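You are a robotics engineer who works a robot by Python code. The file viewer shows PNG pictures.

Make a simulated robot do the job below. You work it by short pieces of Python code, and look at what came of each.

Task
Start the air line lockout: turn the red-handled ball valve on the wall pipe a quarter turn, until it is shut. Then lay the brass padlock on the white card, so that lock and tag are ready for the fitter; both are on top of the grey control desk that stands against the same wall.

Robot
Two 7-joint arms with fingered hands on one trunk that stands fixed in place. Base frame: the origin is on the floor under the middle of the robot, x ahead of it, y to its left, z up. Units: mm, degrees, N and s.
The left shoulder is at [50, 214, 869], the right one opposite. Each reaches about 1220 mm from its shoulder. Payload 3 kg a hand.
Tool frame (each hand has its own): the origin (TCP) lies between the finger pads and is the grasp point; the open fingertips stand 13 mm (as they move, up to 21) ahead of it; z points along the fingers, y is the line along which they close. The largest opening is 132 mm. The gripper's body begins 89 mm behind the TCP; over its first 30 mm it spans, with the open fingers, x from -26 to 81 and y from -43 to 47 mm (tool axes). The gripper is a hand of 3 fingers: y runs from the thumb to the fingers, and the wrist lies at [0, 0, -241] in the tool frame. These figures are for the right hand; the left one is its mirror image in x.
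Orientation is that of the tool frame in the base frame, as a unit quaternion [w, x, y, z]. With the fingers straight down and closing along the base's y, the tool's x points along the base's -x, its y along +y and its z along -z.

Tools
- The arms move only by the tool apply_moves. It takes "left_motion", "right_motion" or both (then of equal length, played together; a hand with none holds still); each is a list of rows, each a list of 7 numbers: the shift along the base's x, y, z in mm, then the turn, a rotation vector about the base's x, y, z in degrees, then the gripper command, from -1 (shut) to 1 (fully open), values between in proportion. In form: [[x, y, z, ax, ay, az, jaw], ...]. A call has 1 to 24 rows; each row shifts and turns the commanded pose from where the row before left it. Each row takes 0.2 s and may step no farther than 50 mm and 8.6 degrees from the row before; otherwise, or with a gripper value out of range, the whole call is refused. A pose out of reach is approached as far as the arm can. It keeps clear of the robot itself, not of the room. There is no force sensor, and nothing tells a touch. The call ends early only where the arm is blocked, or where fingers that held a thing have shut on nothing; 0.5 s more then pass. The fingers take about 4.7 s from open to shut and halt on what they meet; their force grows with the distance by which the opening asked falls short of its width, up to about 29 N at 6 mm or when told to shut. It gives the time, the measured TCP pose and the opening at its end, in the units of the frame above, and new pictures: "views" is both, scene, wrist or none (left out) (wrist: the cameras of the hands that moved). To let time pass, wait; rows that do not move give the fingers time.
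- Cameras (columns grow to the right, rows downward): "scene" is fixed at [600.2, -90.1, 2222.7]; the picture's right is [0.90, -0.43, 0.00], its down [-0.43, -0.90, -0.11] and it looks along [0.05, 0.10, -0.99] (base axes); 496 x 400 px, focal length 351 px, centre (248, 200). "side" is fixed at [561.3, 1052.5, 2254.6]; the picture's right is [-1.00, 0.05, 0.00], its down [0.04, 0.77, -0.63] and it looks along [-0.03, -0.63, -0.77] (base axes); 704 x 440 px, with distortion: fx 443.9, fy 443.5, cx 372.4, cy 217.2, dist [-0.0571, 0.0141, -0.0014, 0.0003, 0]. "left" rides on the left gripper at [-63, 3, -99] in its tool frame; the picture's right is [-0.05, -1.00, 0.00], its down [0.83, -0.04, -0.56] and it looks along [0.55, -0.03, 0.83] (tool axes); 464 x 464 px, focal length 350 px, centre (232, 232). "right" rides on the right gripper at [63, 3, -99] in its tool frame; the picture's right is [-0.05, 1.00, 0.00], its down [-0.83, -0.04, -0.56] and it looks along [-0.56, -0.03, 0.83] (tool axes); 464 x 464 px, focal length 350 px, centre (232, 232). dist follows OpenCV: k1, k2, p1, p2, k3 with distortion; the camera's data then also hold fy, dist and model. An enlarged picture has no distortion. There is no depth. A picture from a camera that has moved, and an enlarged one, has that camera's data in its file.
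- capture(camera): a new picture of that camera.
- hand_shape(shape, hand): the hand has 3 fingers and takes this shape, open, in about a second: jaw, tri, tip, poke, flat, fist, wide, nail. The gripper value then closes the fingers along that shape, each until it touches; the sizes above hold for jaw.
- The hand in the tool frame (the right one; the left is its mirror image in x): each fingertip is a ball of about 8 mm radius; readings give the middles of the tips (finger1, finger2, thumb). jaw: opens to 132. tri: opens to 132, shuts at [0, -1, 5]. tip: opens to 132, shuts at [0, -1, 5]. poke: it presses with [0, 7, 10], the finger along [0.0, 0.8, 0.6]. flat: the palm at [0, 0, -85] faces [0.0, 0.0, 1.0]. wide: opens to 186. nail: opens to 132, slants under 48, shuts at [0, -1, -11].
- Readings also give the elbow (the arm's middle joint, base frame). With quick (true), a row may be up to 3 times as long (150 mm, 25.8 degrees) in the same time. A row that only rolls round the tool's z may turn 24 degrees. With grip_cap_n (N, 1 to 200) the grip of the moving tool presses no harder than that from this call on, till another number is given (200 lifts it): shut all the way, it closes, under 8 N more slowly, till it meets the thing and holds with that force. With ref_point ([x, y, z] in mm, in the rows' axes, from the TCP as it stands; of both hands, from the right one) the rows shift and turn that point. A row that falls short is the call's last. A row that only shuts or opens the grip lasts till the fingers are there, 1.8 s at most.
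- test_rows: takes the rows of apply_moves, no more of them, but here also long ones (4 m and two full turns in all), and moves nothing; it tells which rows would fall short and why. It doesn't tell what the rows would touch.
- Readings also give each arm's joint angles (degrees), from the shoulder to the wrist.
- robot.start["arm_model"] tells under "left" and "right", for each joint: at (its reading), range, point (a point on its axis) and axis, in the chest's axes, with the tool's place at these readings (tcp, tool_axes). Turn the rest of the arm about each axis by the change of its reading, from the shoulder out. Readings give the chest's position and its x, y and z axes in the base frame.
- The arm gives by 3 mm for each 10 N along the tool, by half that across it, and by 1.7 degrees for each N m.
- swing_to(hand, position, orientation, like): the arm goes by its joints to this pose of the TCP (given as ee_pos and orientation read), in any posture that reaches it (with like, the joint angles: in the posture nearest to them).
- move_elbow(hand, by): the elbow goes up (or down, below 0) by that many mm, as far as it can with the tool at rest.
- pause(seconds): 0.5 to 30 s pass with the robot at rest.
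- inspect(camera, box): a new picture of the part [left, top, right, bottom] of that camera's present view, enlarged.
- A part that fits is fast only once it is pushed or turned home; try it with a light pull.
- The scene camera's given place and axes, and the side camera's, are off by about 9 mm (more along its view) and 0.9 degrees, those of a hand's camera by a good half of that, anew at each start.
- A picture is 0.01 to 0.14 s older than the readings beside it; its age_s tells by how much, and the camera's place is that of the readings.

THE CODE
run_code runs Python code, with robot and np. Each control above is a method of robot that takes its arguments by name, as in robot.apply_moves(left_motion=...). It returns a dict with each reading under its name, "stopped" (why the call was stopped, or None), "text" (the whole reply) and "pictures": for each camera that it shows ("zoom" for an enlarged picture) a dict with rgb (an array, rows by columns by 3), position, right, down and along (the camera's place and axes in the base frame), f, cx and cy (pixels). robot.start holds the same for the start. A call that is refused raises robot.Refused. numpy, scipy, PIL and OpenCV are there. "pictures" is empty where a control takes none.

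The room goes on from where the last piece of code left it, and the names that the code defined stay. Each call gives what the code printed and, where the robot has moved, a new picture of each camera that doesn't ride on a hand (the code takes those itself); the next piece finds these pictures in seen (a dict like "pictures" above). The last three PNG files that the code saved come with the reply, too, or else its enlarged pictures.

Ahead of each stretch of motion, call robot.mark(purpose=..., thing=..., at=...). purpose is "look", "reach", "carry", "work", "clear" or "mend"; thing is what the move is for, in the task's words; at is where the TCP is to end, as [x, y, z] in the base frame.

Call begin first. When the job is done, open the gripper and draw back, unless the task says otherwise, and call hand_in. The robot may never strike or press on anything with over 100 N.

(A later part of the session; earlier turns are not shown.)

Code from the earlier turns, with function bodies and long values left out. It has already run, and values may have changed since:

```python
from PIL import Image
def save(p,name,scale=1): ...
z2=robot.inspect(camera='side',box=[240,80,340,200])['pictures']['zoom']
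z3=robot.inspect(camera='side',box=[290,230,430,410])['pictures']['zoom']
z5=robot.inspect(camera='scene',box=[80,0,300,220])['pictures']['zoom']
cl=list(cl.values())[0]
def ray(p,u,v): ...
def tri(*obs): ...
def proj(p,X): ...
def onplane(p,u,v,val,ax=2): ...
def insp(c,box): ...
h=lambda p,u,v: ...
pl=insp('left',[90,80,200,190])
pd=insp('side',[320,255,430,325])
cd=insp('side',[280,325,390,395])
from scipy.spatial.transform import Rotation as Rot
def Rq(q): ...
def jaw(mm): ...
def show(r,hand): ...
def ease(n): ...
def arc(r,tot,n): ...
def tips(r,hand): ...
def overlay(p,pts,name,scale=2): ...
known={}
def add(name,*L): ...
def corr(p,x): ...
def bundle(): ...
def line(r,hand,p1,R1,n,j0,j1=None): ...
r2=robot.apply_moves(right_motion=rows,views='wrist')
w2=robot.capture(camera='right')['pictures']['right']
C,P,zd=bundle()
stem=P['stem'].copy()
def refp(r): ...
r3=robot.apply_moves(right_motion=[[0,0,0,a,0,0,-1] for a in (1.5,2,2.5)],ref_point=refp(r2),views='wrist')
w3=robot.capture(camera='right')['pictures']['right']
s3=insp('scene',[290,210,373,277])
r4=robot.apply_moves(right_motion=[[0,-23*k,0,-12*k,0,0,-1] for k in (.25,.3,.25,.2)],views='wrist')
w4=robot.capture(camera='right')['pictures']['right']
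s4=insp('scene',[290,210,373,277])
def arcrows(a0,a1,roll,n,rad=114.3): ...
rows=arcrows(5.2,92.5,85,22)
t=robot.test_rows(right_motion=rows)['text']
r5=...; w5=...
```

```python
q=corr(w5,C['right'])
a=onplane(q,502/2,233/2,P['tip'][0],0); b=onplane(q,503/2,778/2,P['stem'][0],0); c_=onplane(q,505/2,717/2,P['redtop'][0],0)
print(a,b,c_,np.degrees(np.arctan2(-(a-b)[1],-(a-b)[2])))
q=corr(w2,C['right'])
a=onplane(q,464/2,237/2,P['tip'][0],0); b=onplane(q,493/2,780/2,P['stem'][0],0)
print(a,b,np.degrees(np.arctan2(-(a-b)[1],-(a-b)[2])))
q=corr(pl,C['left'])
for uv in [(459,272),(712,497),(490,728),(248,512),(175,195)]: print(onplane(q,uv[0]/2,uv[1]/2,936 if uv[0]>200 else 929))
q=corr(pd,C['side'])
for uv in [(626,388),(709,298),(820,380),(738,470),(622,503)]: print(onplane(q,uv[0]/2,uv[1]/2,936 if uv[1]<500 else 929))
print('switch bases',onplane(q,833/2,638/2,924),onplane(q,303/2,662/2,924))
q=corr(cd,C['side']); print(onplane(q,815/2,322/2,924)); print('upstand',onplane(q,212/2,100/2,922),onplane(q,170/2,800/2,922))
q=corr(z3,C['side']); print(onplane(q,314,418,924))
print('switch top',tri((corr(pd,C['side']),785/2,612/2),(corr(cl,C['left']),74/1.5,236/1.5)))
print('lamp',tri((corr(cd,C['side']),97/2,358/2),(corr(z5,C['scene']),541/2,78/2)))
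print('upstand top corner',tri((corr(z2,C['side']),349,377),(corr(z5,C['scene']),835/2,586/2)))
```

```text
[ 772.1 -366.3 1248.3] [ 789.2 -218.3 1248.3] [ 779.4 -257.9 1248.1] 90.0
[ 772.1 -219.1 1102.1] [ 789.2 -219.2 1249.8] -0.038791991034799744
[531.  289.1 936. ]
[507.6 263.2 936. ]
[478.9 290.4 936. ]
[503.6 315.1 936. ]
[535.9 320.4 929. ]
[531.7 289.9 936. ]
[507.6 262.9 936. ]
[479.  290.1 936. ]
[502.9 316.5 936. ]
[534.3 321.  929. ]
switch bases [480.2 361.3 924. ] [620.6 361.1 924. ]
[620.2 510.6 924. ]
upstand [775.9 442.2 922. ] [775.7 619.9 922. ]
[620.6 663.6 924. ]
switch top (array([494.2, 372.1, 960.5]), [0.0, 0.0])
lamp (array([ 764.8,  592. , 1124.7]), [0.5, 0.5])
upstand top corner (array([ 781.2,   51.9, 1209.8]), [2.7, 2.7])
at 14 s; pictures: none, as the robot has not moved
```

```python
rowsR=[[0,0,-2.5,0,0,0,jaw(50)]]+[[-120*k,0,0,0,0,0,jaw(50+25*c)] for k,c in zip(np.diff(ease(6)),ease(6)[1:])]
Rdown=Rq([0,0,1,0]); Rg=Rot.from_euler('z',-132.6,degrees=True)*Rdown
rowsL=line(r5,'left',[505.3,289.6,1005],Rg,20,1.0,jaw(60))
tR=robot.test_rows(right_motion=rowsR)['text']; tL=robot.test_rows(left_motion=rowsL)['text']; print(tR);print(tL, max(abs(r[5]) for r in rowsL))
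if tR.startswith('every') and tL.startswith('every'):
    robot.mark(purpose='clear',thing='red handle of the ball valve',at=[660,-333,1253])
    r6=robot.apply_moves(right_motion=rowsR,views='wrist'); show(r6,'right')
    w6=r6['pictures']['right']; save(w6,'z0.png',2)
    if r6['stopped'] is None:
        robot.mark(purpose='reach',thing='brass padlock',at=[505,290,936])
        r7=robot.apply_moves(left_motion=rowsL,views='wrist'); show(r7,'left')
        w7=robot.capture(camera='left')['pictures']['left']; save(w7,'z1.png',2)
        d7=insp('side',[320,245,430,315]); save(d7,'z2.png',2)
```

```text
every row is in reach
right fingertips at the last pose, as now bent (base frame): [[665.0, -345.0, 1234.0], [664.0, -321.0, 1234.0], [661.0, -333.0, 1266.0]]
every row is in reach
left fingertips at the last pose, as now bent (base frame): [[551.0, 231.0, 1000.0], [568.0, 249.0, 1000.0], [450.0, 341.0, 1001.0]] 8.27092500000001
t 16.4 stopped None
  ee_pos [658.3, -332.8, 1253.7]
  orientation [-0.497, 0.505, -0.496, 0.502]
  opening 73.9
  fingertips [[11.6, 45.4, 5.1], [-12.7, 44.8, 5.8], [0.0, -46.1, 4.2]]
  joint angles [22.2, -2.1, -28.5, 36.1, -18.2, -23.7, -114.0]
  elbow [249.7, -131.2, 1340.4]
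t 20.9 stopped None
  ee_pos [505.3, 290.3, 1006.1]
  orientation [0.001, 0.916, 0.401, -0.001]
  opening 59.2
  fingertips [[-12.3, 37.7, 4.5], [11.7, 36.4, 4.6], [-0.1, -39.6, 3.6]]
  joint angles [-8.2, 2.5, 19.6, 24.4, -39.9, 25.5, -29.5]
  elbow [280.6, 342.5, 1397.0]
at 21 s; pictures: scene, side, z0.png, z1.png, z2.png
```

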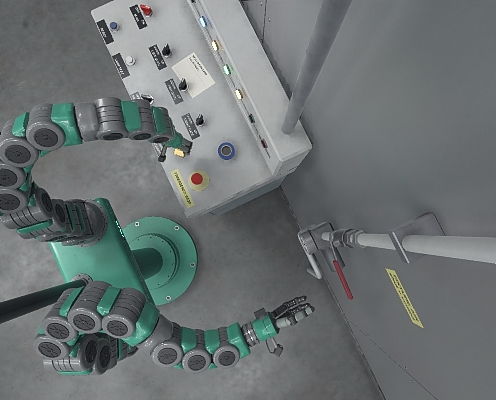

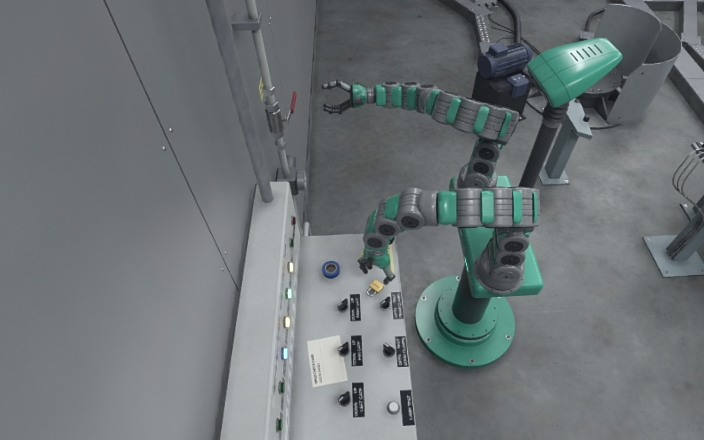

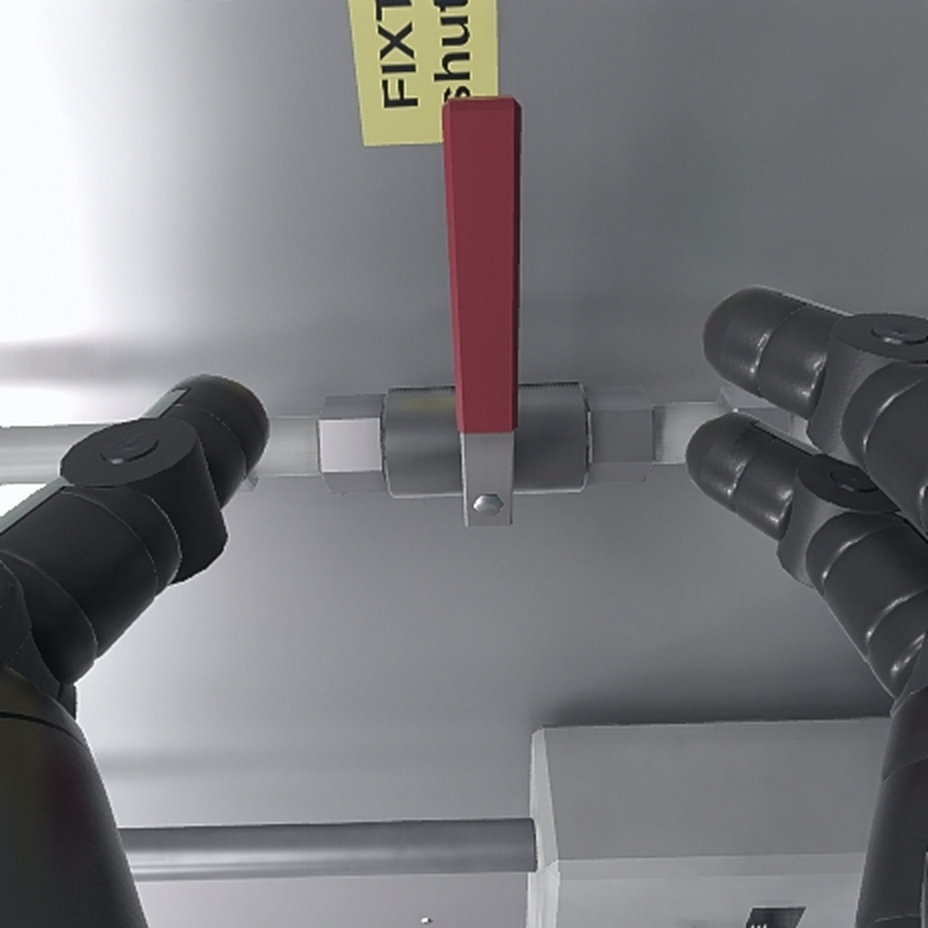

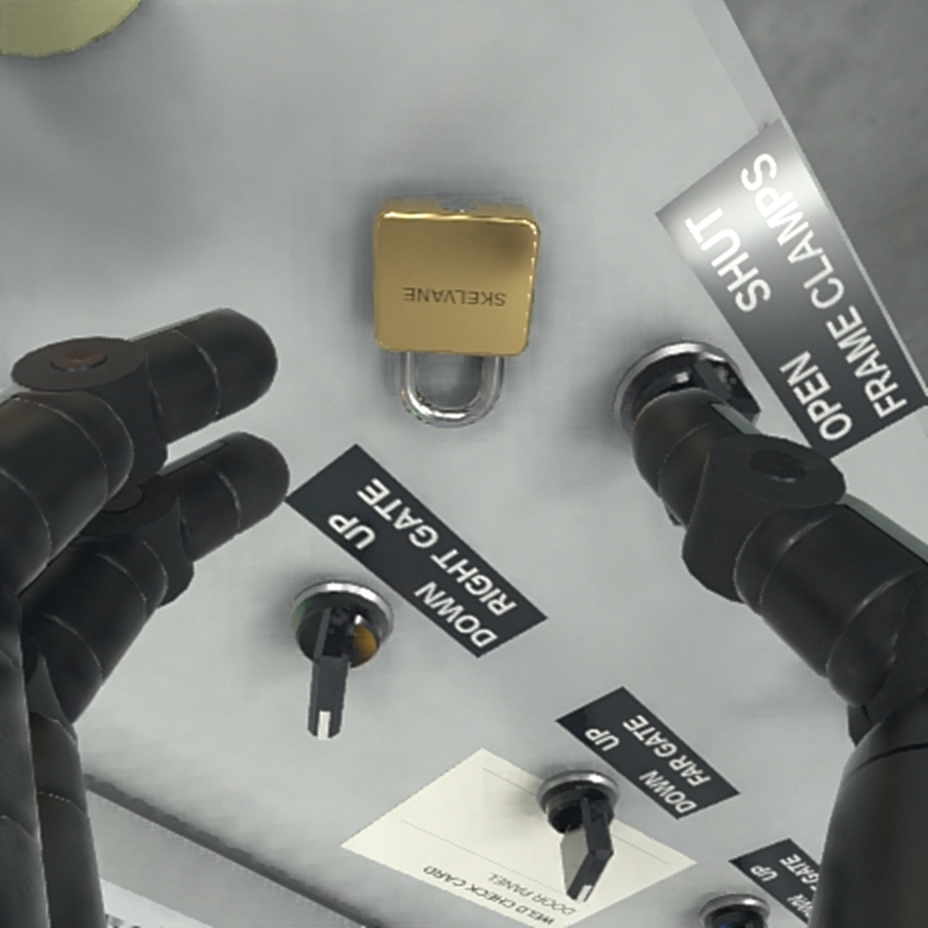

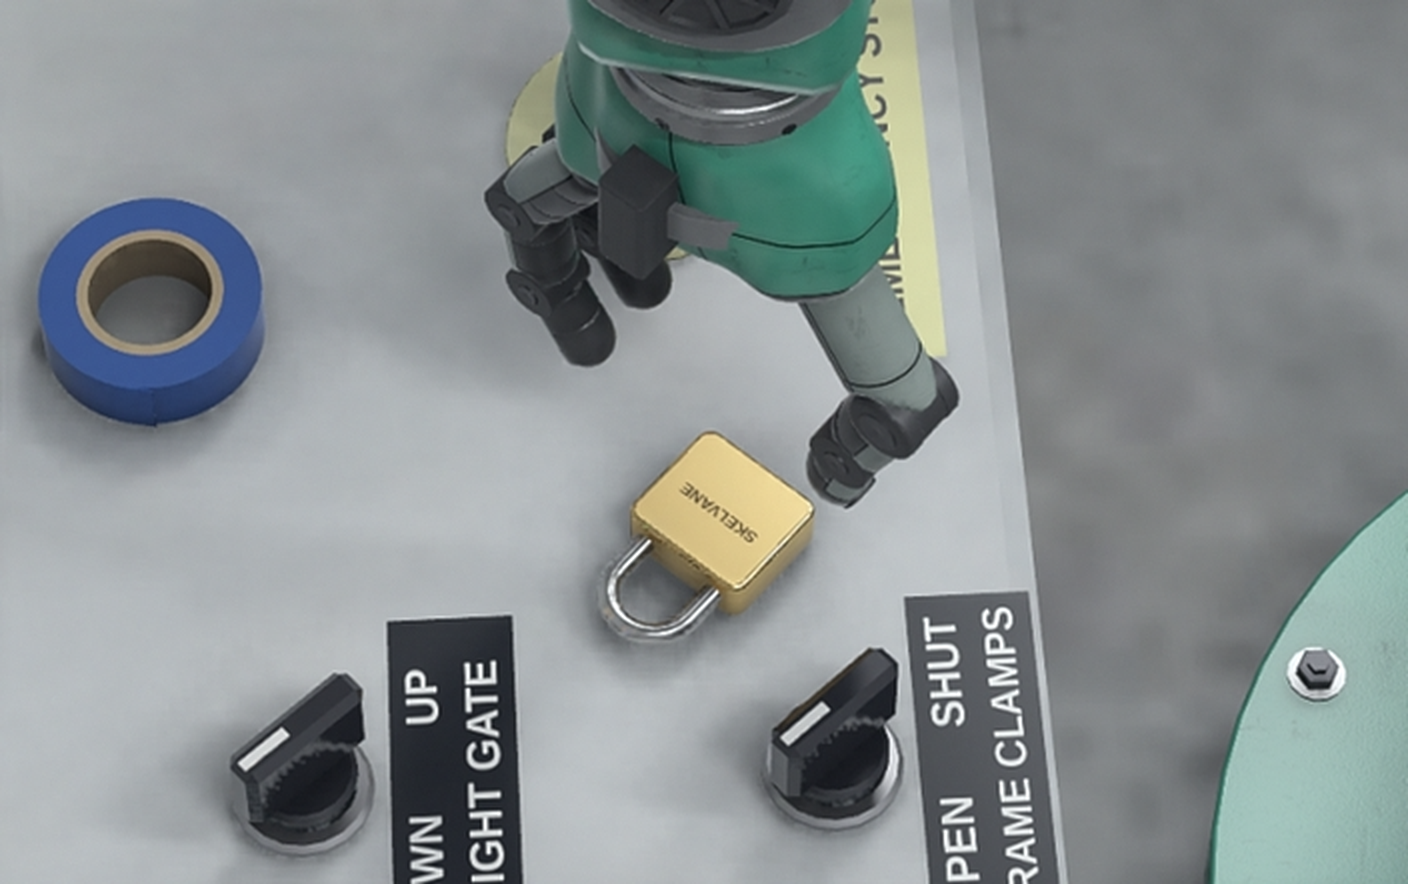

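```python
T7=tips(r7,'left'); known.update(g1=T7[0],g2=T7[1],g3=T7[2])
add('g1',('left',w7,232,355,2,4),('side',d7,643,279,2,3))
add('g2',('left',w7,248,474,2,4),('side',d7,586,337,2,3))
add('g3',('left',w7,678,436,2,4),('side',d7,836,471,2,3))
add('D5',('left',w7,285,499,2,1));add('D6',('left',w7,356,444,2,1));add('D7',('left',w7,656,213,2,1))
add('D9',('left',w7,479,657,2,1),('side',pd,395,834,2,1));add('D10',('left',w7,547,618,2,1),('side',pd,526,829,2,1))
add('Dcard0',('left',w7,341,846,2,1));add('Dcard1',('left',w7,482,748,2,1));add('Dcard2',('left',w7,697,862,2,1))
add('lockS',('left',w7,499,299,2,1));add('lockE',('left',w7,409,295,2,1))
C,P,zd=bundle()
q=corr(w7,C['left']); zt=P['lockS'][2]
cs=np.array([onplane(q,u/2,v/2,zt-1) for u,v in [(373,208),(542,215),(527,358),(376,351)]]); print(cs,cs.mean(0))
d=cs[2]+cs[3]-cs[0]-cs[1]; print(np.degrees(np.arctan2(d[1],d[0])),np.linalg.norm(d)/2)
d=cs[2]+cs[1]-cs[0]-cs[3]; print(np.degrees(np.arctan2(d[1],d[0])),np.linalg.norm(d)/2)
```

```text
scene [ 2.29 -5.77  6.99 -1.05 -0.    0.28]
side [-0.58 -3.34 -1.69 -0.56  0.22 -0.  ]
left [ 0.46  0.79 -0.33 -0.28  0.14  0.4 ]
right [-2.61  2.84  2.82 -0.09  0.14  0.05]
desk 923.0 1.3
D1 [438.7 236.4 923. ] [0.6 0.6 1.4]
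D10 [562.8 411.6 923. ] [0.7 0.7 1.3]
D2 [468.8 236.3 922.9] [0.6 0.7 1.4]
D3 [468.8  86.7 923. ] [0.7 0.8 1.4]
D4 [439.   85.9 922.9] [0.7 0.9 1.4]
D5 [596.5 311.8 922.9] [0.6 0.5 1.3]
D6 [562.9 312.  923. ] [0.6 0.5 1.3]
D7 [456.3 311.7 922.9] [0.4 0.5 1.4]
D8 [456.1 411.3 922.9] [0.7 0.8 1.4]
D9 [596.4 411.5 923. ] [0.7 0.7 1.3]
Dcard0 [735.7 474.2 923.1] [1.  0.8 1.4]
Dcard1 [631.9 458.  922.9] [0.8 0.7 1.4]
Dcard2 [609.1 603.8 923. ] [0.9 0.9 1.4]
Dcard3 [712.8 620.  922.9] [1.1 1.  1.4]
estop [519.8 161.3 973.4] [0.6 0.6 1.5]
gauge [ 768.6 -218.7  931.5] [1.4 1.1 2.7]
lockE [514.1 283.7 937.8] [0.4 0.4 1.4]
lockS [497.5 299.3 937.8] [0.4 0.5 1.4]
redtop [ 779.5 -218.7 1209.8] [0.9 0.8 1.3]
stem [ 789.4 -219.2 1250.7] [0.8 0.7 1.4]
tip [ 772.1 -218.9 1101.8] [0.8 0.7 0.9]
[('th', 'side', array([0.3, 1.4])), ('lth', 'scene', array([ 0.3, -1.4])), ('redtop', 'side', array([-1.3, -0.6])), ('estop', 'left', array([0.7, 1.9])), ('D2', 'left', array([ 1.4, -0.6])), ('g1', 'left', array([-1.6, -0.8]))]
[[506.6 263.1 936.8]
 [477.4 289.7 936.8]
 [502.3 316.8 936.8]
 [531.3 289.7 936.8]] [504.4   289.825 936.8  ]
47.27288924230265 36.550820784217656
137.30287894598698 39.594601904805124
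at 21 s; pictures: none, as the robot has not moved
```

```python
rows=line(r7,'left',[505.1,289.3,937],None,8,jaw(60),jaw(54))+[[0,0,0,0,0,0,jaw(54)],[0,0,0,0,0,0,-1]]
robot.mark(purpose='reach',thing='brass padlock',at=[505,289,937])
r8=robot.apply_moves(left_motion=rows,views='wrist',grip_cap_n=18); show(r8,'left')
w8=robot.capture(camera='left')['pictures']['left']; save(w8,'z0.png',2)
d8=insp('side',[320,250,430,320]); save(d8,'z1.png',2)
```

```text
t 24.4 stopped None
  ee_pos [505.1, 288.9, 934.7]
  orientation [0.001, 0.915, 0.403, -0.001]
  opening 36.0
  fingertips [[-12.8, 24.6, 4.8], [11.5, 24.9, 5.6], [0.0, -26.1, 2.9]]
  joint angles [-3.4, 4.2, 18.8, 26.9, -41.4, 21.2, -27.2]
  elbow [308.7, 345.1, 1365.3]
at 24 s; pictures: scene, side, z0.png, z1.png
```

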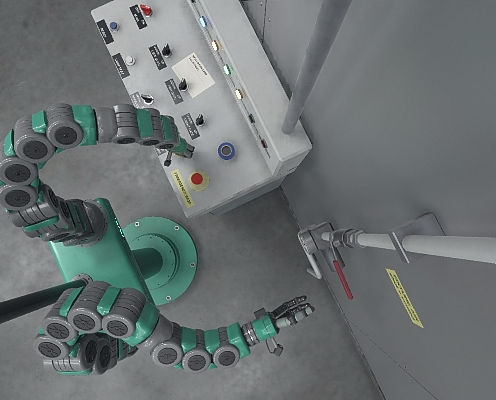

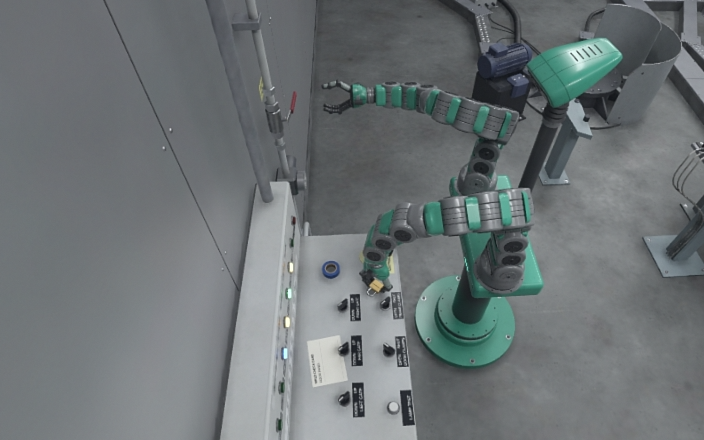

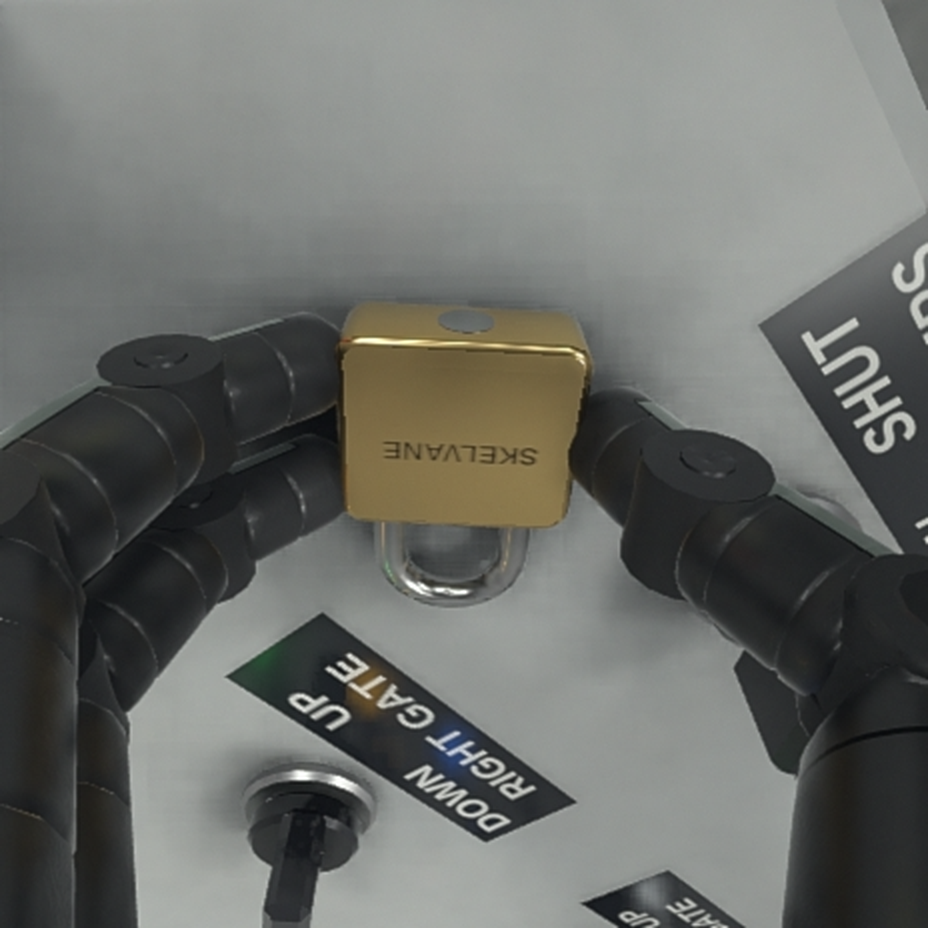

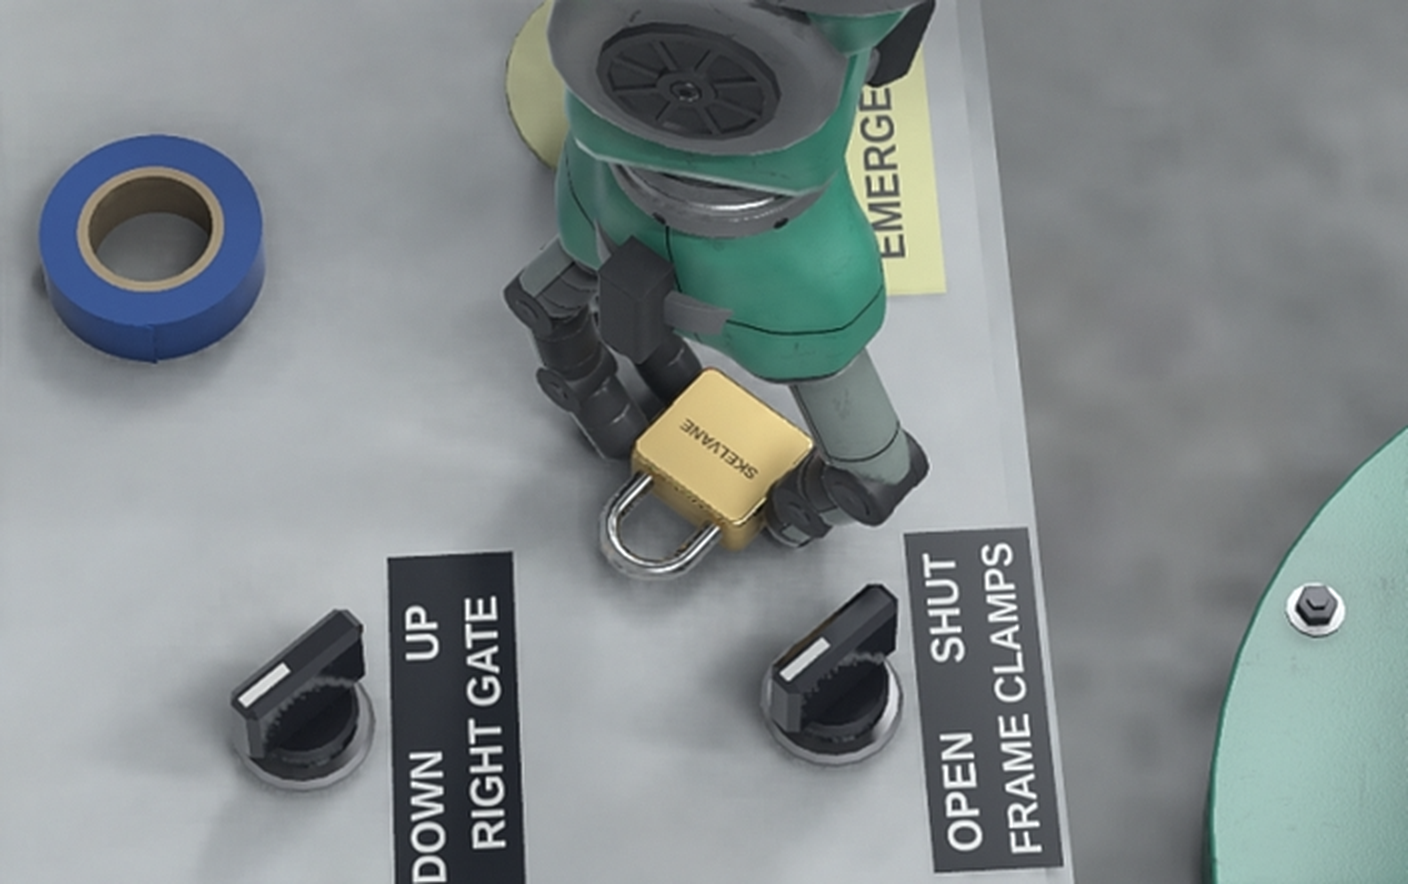

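```python
p0=np.array(r8['left_ee_pos']); pe=np.array([674,543,968.])
def bez(Pts,n=40):
    from math import comb
    t=np.linspace(0,1,n)[:,None]; m=len(Pts)-1
    return sum(comb(m,i)*t**i*(1-t)**(m-i)*np.array(Pts[i]) for i in range(m+1))
A=np.r_[p0[:2],975]; B=np.r_[pe[:2],980]
path=np.vstack([bez([p0,A]),bez([A,np.r_[p0[:2],1045],np.r_[(p0[:2]+pe[:2])/2,1020],np.r_[pe[:2],1045],B],200)[1:],bez([B,pe])[1:]])
s=np.r_[0,np.cumsum(np.linalg.norm(np.diff(path,axis=0),axis=1))]
t_=np.linspace(0,1,21); u=(0.25*t_+0.75*(3*t_**2-2*t_**3))*s[-1]
W=np.array([np.interp(u,s,path[:,i]) for i in range(3)]).T; print(W.round())
rows=[[*map(float,d),0,0,0,-1] for d in np.diff(W,axis=0)]
t=robot.test_rows(left_motion=rows+[[0,0,-34,0,0,0,-1]])['text']; print(t)
if t.startswith('every'):
    robot.mark(purpose='carry',thing='brass padlock to the white card',at=[674,543,935])
    r9=robot.apply_moves(left_motion=rows,views='wrist'); show(r9,'left')
    w9=robot.capture(camera='left')['pictures']['left']; save(w9,'z0.png',2)
    d9=insp('side',[260,290,400,400]); save(d9,'z1.png',2)
```

```text
[[ 505.  289.  935.]
 [ 505.  289.  942.]
 [ 505.  289.  953.]
 [ 505.  289.  968.]
 [ 506.  290.  986.]
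 [ 512.  300. 1002.]
 [ 524.  317. 1013.]
 [ 537.  337. 1019.]
 [ 551.  358. 1023.]
 [ 566.  380. 1026.]
 [ 581.  403. 1027.]
 [ 596.  426. 1027.]
 [ 611.  448. 1026.]
 [ 625.  470. 1025.]
 [ 639.  490. 1022.]
 [ 651.  509. 1017.]
 [ 662.  525. 1010.]
 [ 670.  537.  999.]
 [ 674.  543.  986.]
 [ 674.  543.  975.]
 [ 674.  543.  968.]]
every row is in reach
left fingertips at the last pose, as now bent (base frame): [[684.0, 518.0, 930.0], [700.0, 535.0, 930.0], [655.0, 561.0, 931.0]]
t 29.0 stopped None
  ee_pos [671.9, 541.9, 968.1]
  orientation [0.002, 0.916, 0.402, -0.002]
  opening 36.0
  fingertips [[-12.8, 24.6, 4.8], [11.5, 24.9, 5.6], [0.0, -26.1, 2.9]]
  joint angles [0.1, 18.3, 17.4, 4.9, -19.2, 33.2, -75.6]
  elbow [463.1, 406.4, 1277.4]
at 29 s; pictures: scene, side, z0.png, z1.png
```

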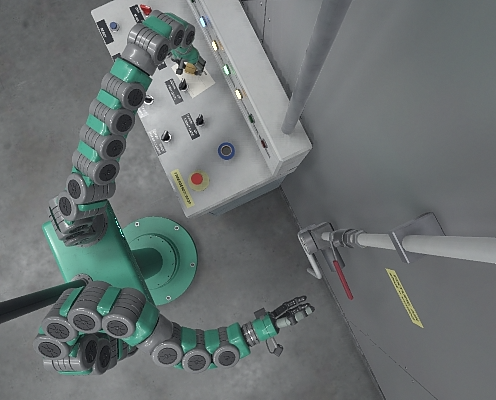

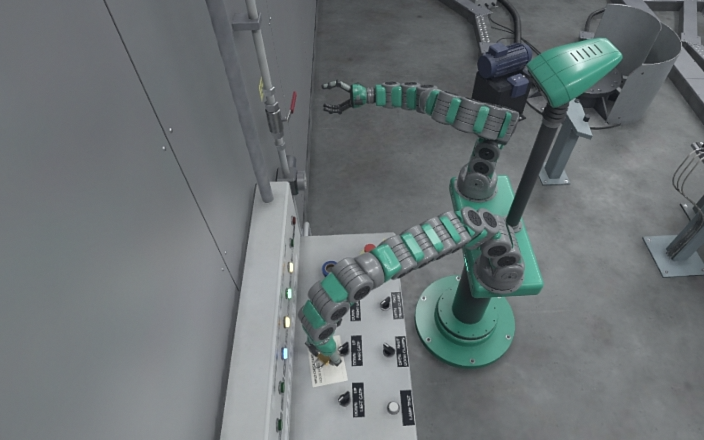

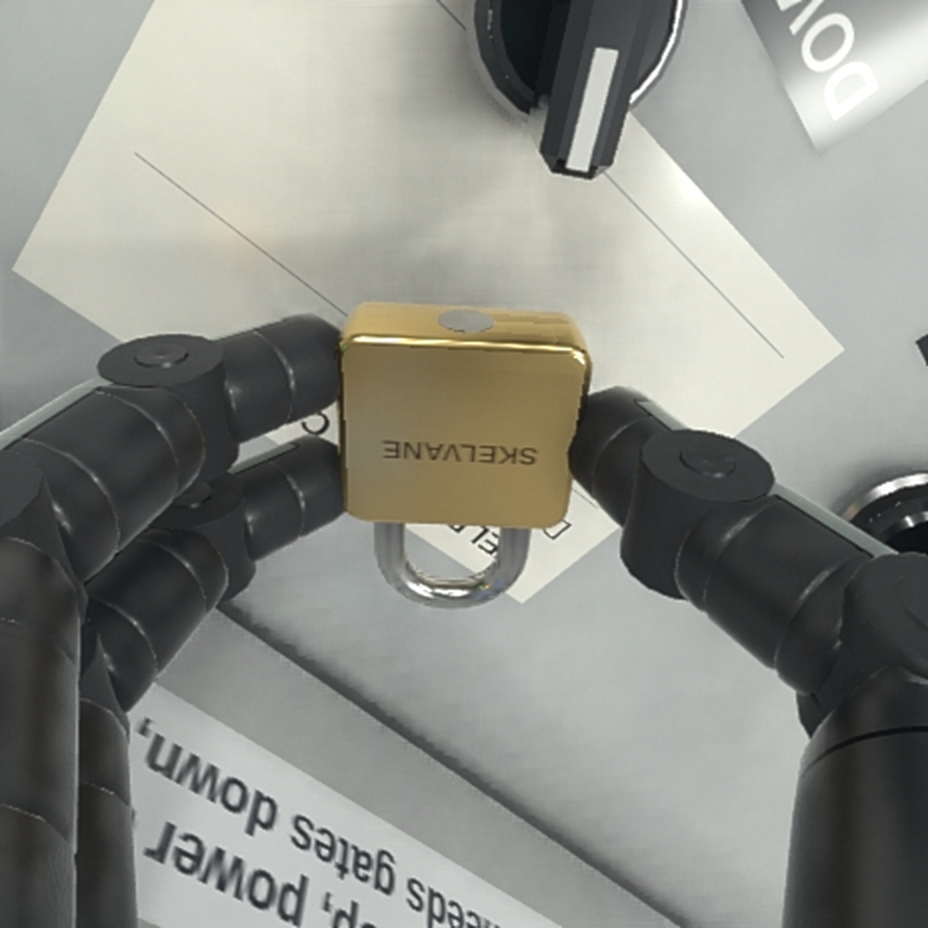

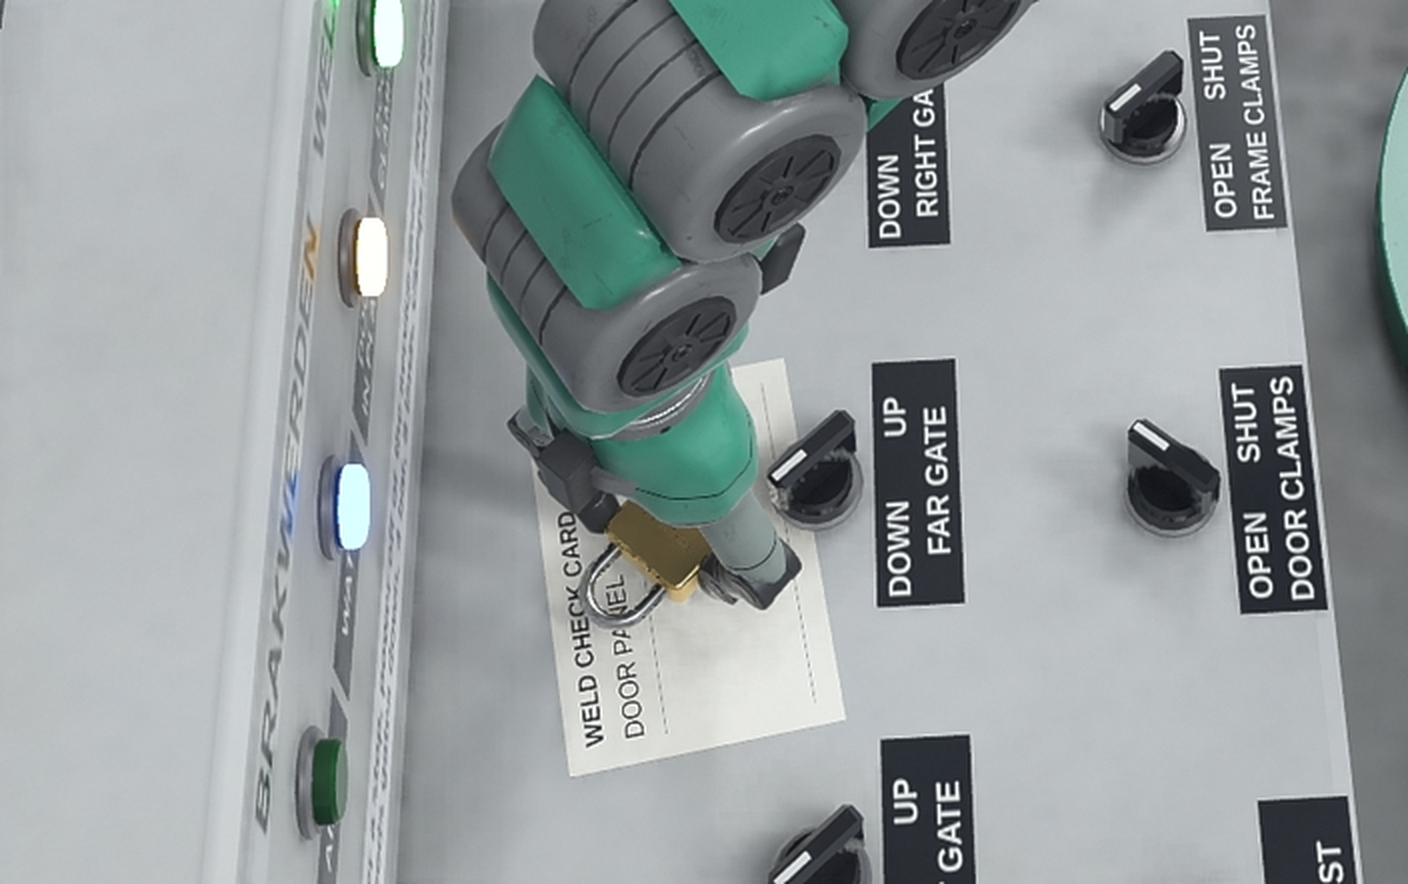

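```python
q=corr(w9,C['left'])
print([onplane(q,u/2,v/2,922) for u,v in [(12,270),(844,350),(523,603)]], onplane(q,578/2,178/2,960))
rows=[[0,0,-dz,0,0,0,-1] for dz in (6,9,8,5,3,2,0.7)]
r10=robot.apply_moves(left_motion=rows,views='wrist'); show(r10,'left')
w10=robot.capture(camera='left')['pictures']['left']; save(w10,'z0.png',2)
d10=insp('side',[280,325,390,395]); save(d10,'z1.png',2)
```

```text
[array([735.3, 472.8, 922. ]), array([607.6, 603.4, 922. ]), array([711.6, 620.2, 922. ])] [632.7 524.4 960. ]
t 30.6 stopped None
  ee_pos [674.2, 544.0, 936.7]
  orientation [0.002, 0.915, 0.403, -0.002]
  opening 36.0
  fingertips [[-12.8, 24.6, 4.8], [11.5, 24.9, 5.6], [0.0, -26.1, 2.9]]
  joint angles [0.2, 18.3, 18.0, 6.4, -19.6, 31.3, -74.8]
  elbow [466.3, 412.8, 1266.4]
at 31 s; pictures: scene, side, z0.png, z1.png
```

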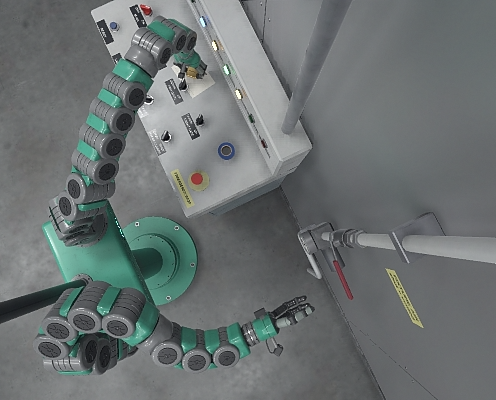

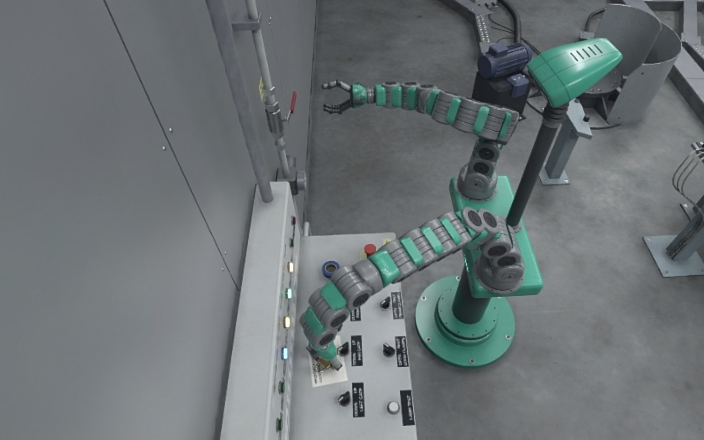

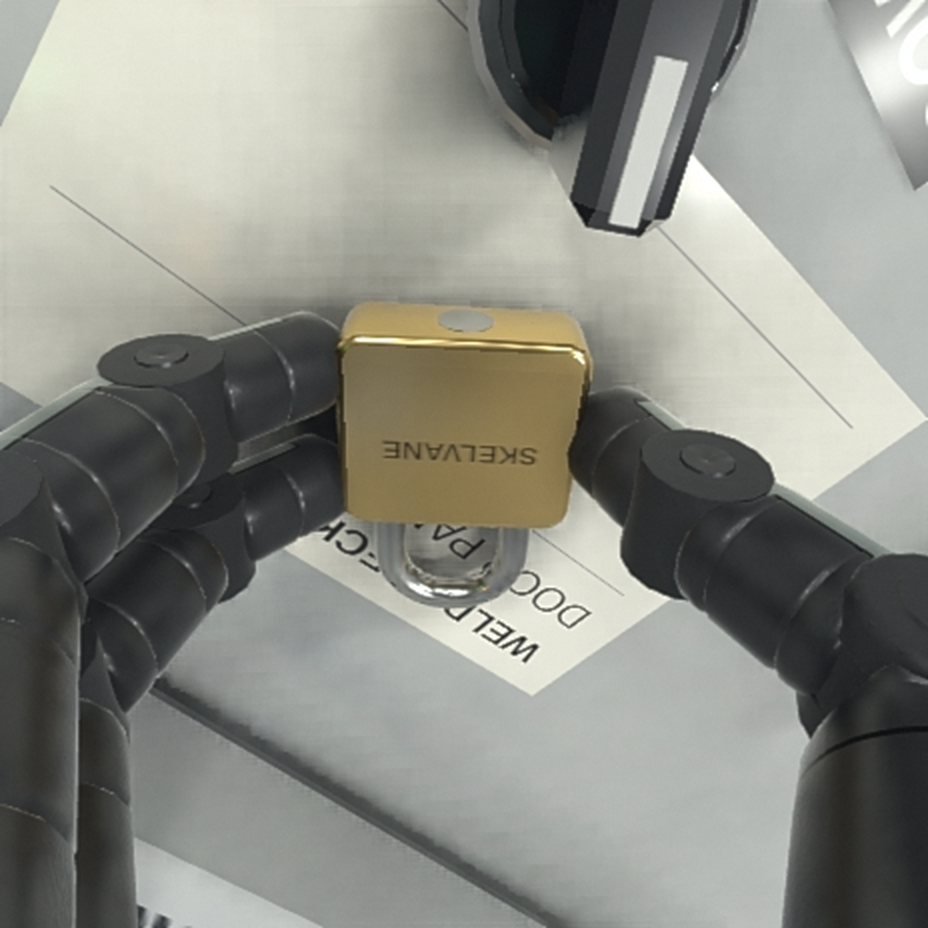

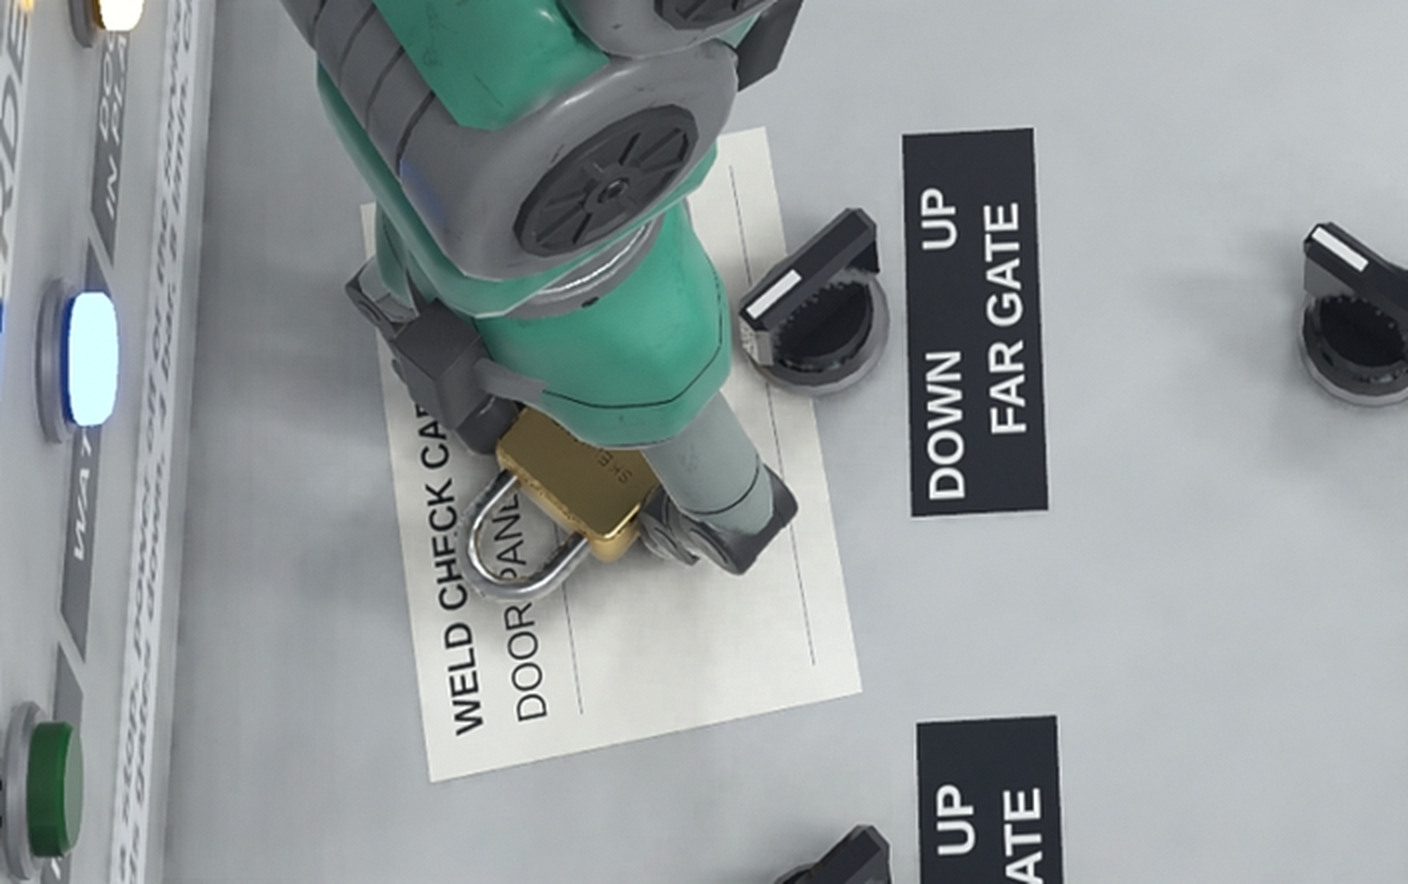

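```python
rows=[[0,0,-0.8,0,0,0,-1],[0,0,0,0,0,0,jaw(58)]]
rows+=[[0,0,dz,0,0,0,jaw(60)] for dz in (8,16,24,28)]
rows+=[[dx,dy,dz,0,0,0,jaw(j)] for dx,dy,dz,j in [(-6,-5,30,66),(-14,-12,28,72),(-20,-18,22,78),(-24,-22,16,84),(-22,-20,12,90),(-16,-14,8,96),(-8,-7,4,100)]]
t=robot.test_rows(left_motion=rows)['text']; print(t)
if t.startswith('every'):
    end=np.array(r10['left_ee_pos'])+np.array(rows)[:,:3].sum(0)
    robot.mark(purpose='clear',thing='brass padlock',at=[round(float(v)) for v in end])
    r11=robot.apply_moves(left_motion=rows,views='wrist'); show(r11,'left')
    save(r11['pictures']['left'],'z0.png',2)
    save(insp('scene',[80,0,300,220]),'z1.png',2)
    f1=insp('scene',[290,215,390,305]); f2=insp('side',[290,230,430,440]); f3=robot.capture(camera='right')['pictures']['right']
    im=Image.new('RGB',(496+704+464,464)); x=0
    for f in (f1,f2,f3): im.paste(Image.fromarray(f['rgb']),(x,0)); x+=f['rgb'].shape[1]
    im.save('z2.png')
```

```text
every row is in reach
left fingertips at the last pose, as now bent (base frame): [[574.0, 420.0, 1126.0], [590.0, 437.0, 1126.0], [545.0, 463.0, 1127.0]]
t 34.7 stopped None
  ee_pos [562.7, 445.0, 1130.4]
  orientation [0.001, 0.915, 0.403, 0.002]
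  opening 96.3
  fingertips [[-11.8, 58.3, 4.7], [12.4, 58.4, 4.7], [0.0, -59.3, 3.9]]
  joint angles [8.6, 8.4, 9.3, 12.7, -17.1, 34.0, -63.0]
  elbow [324.1, 358.8, 1433.5]
at 35 s; pictures: scene, side, z0.png, z1.png, z2.png
```

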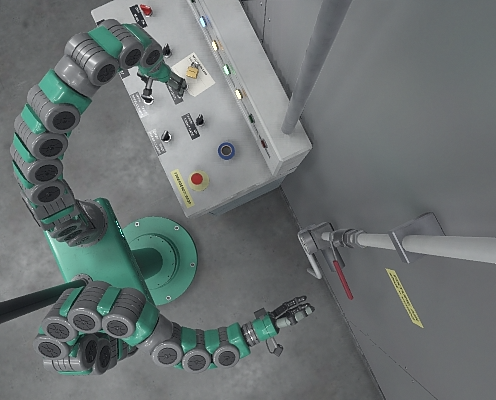

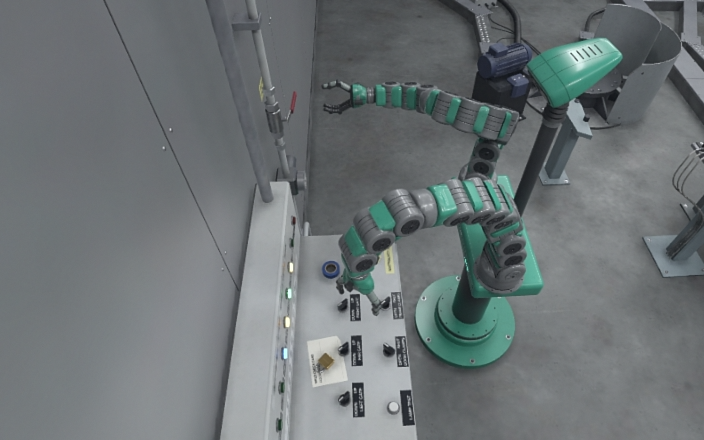

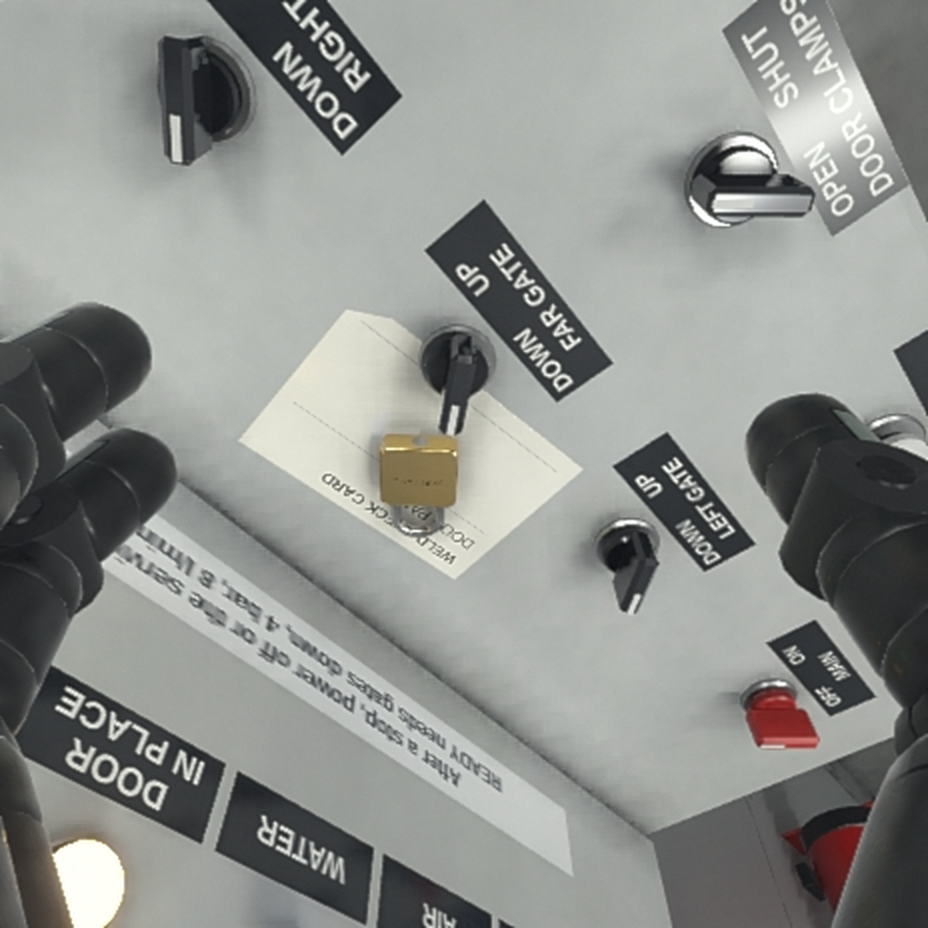

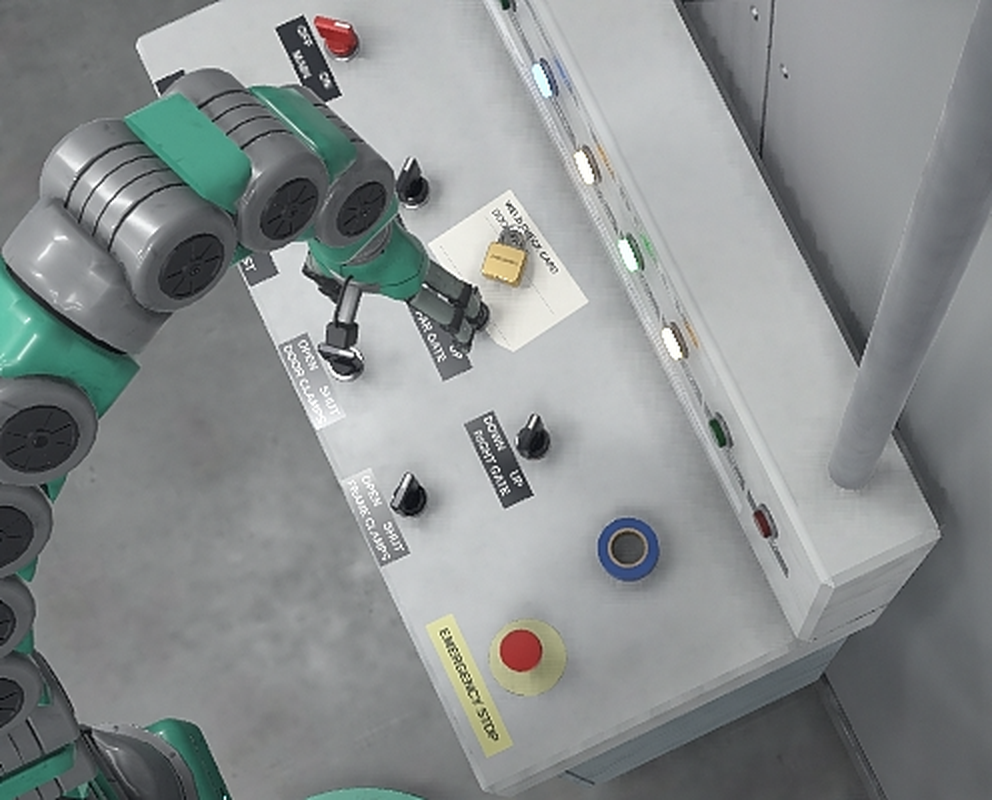

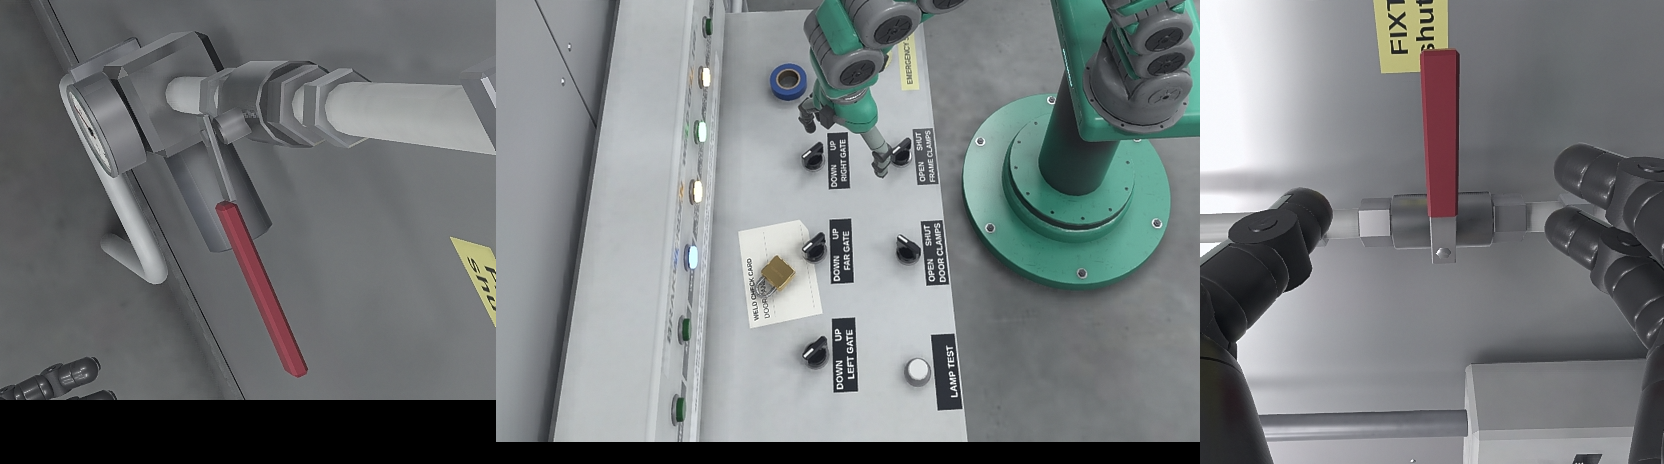

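```python
e1=insp('side',[280,325,390,395]); save(e1,'z0.png',2)
e2=insp('left',[105,130,305,310]); save(e2,'z1.png',2)
save(insp('scene',[295,220,345,260]),'z2.png',2)
```

```text
at 35 s; pictures: z0.png, z1.png, z2.png
```

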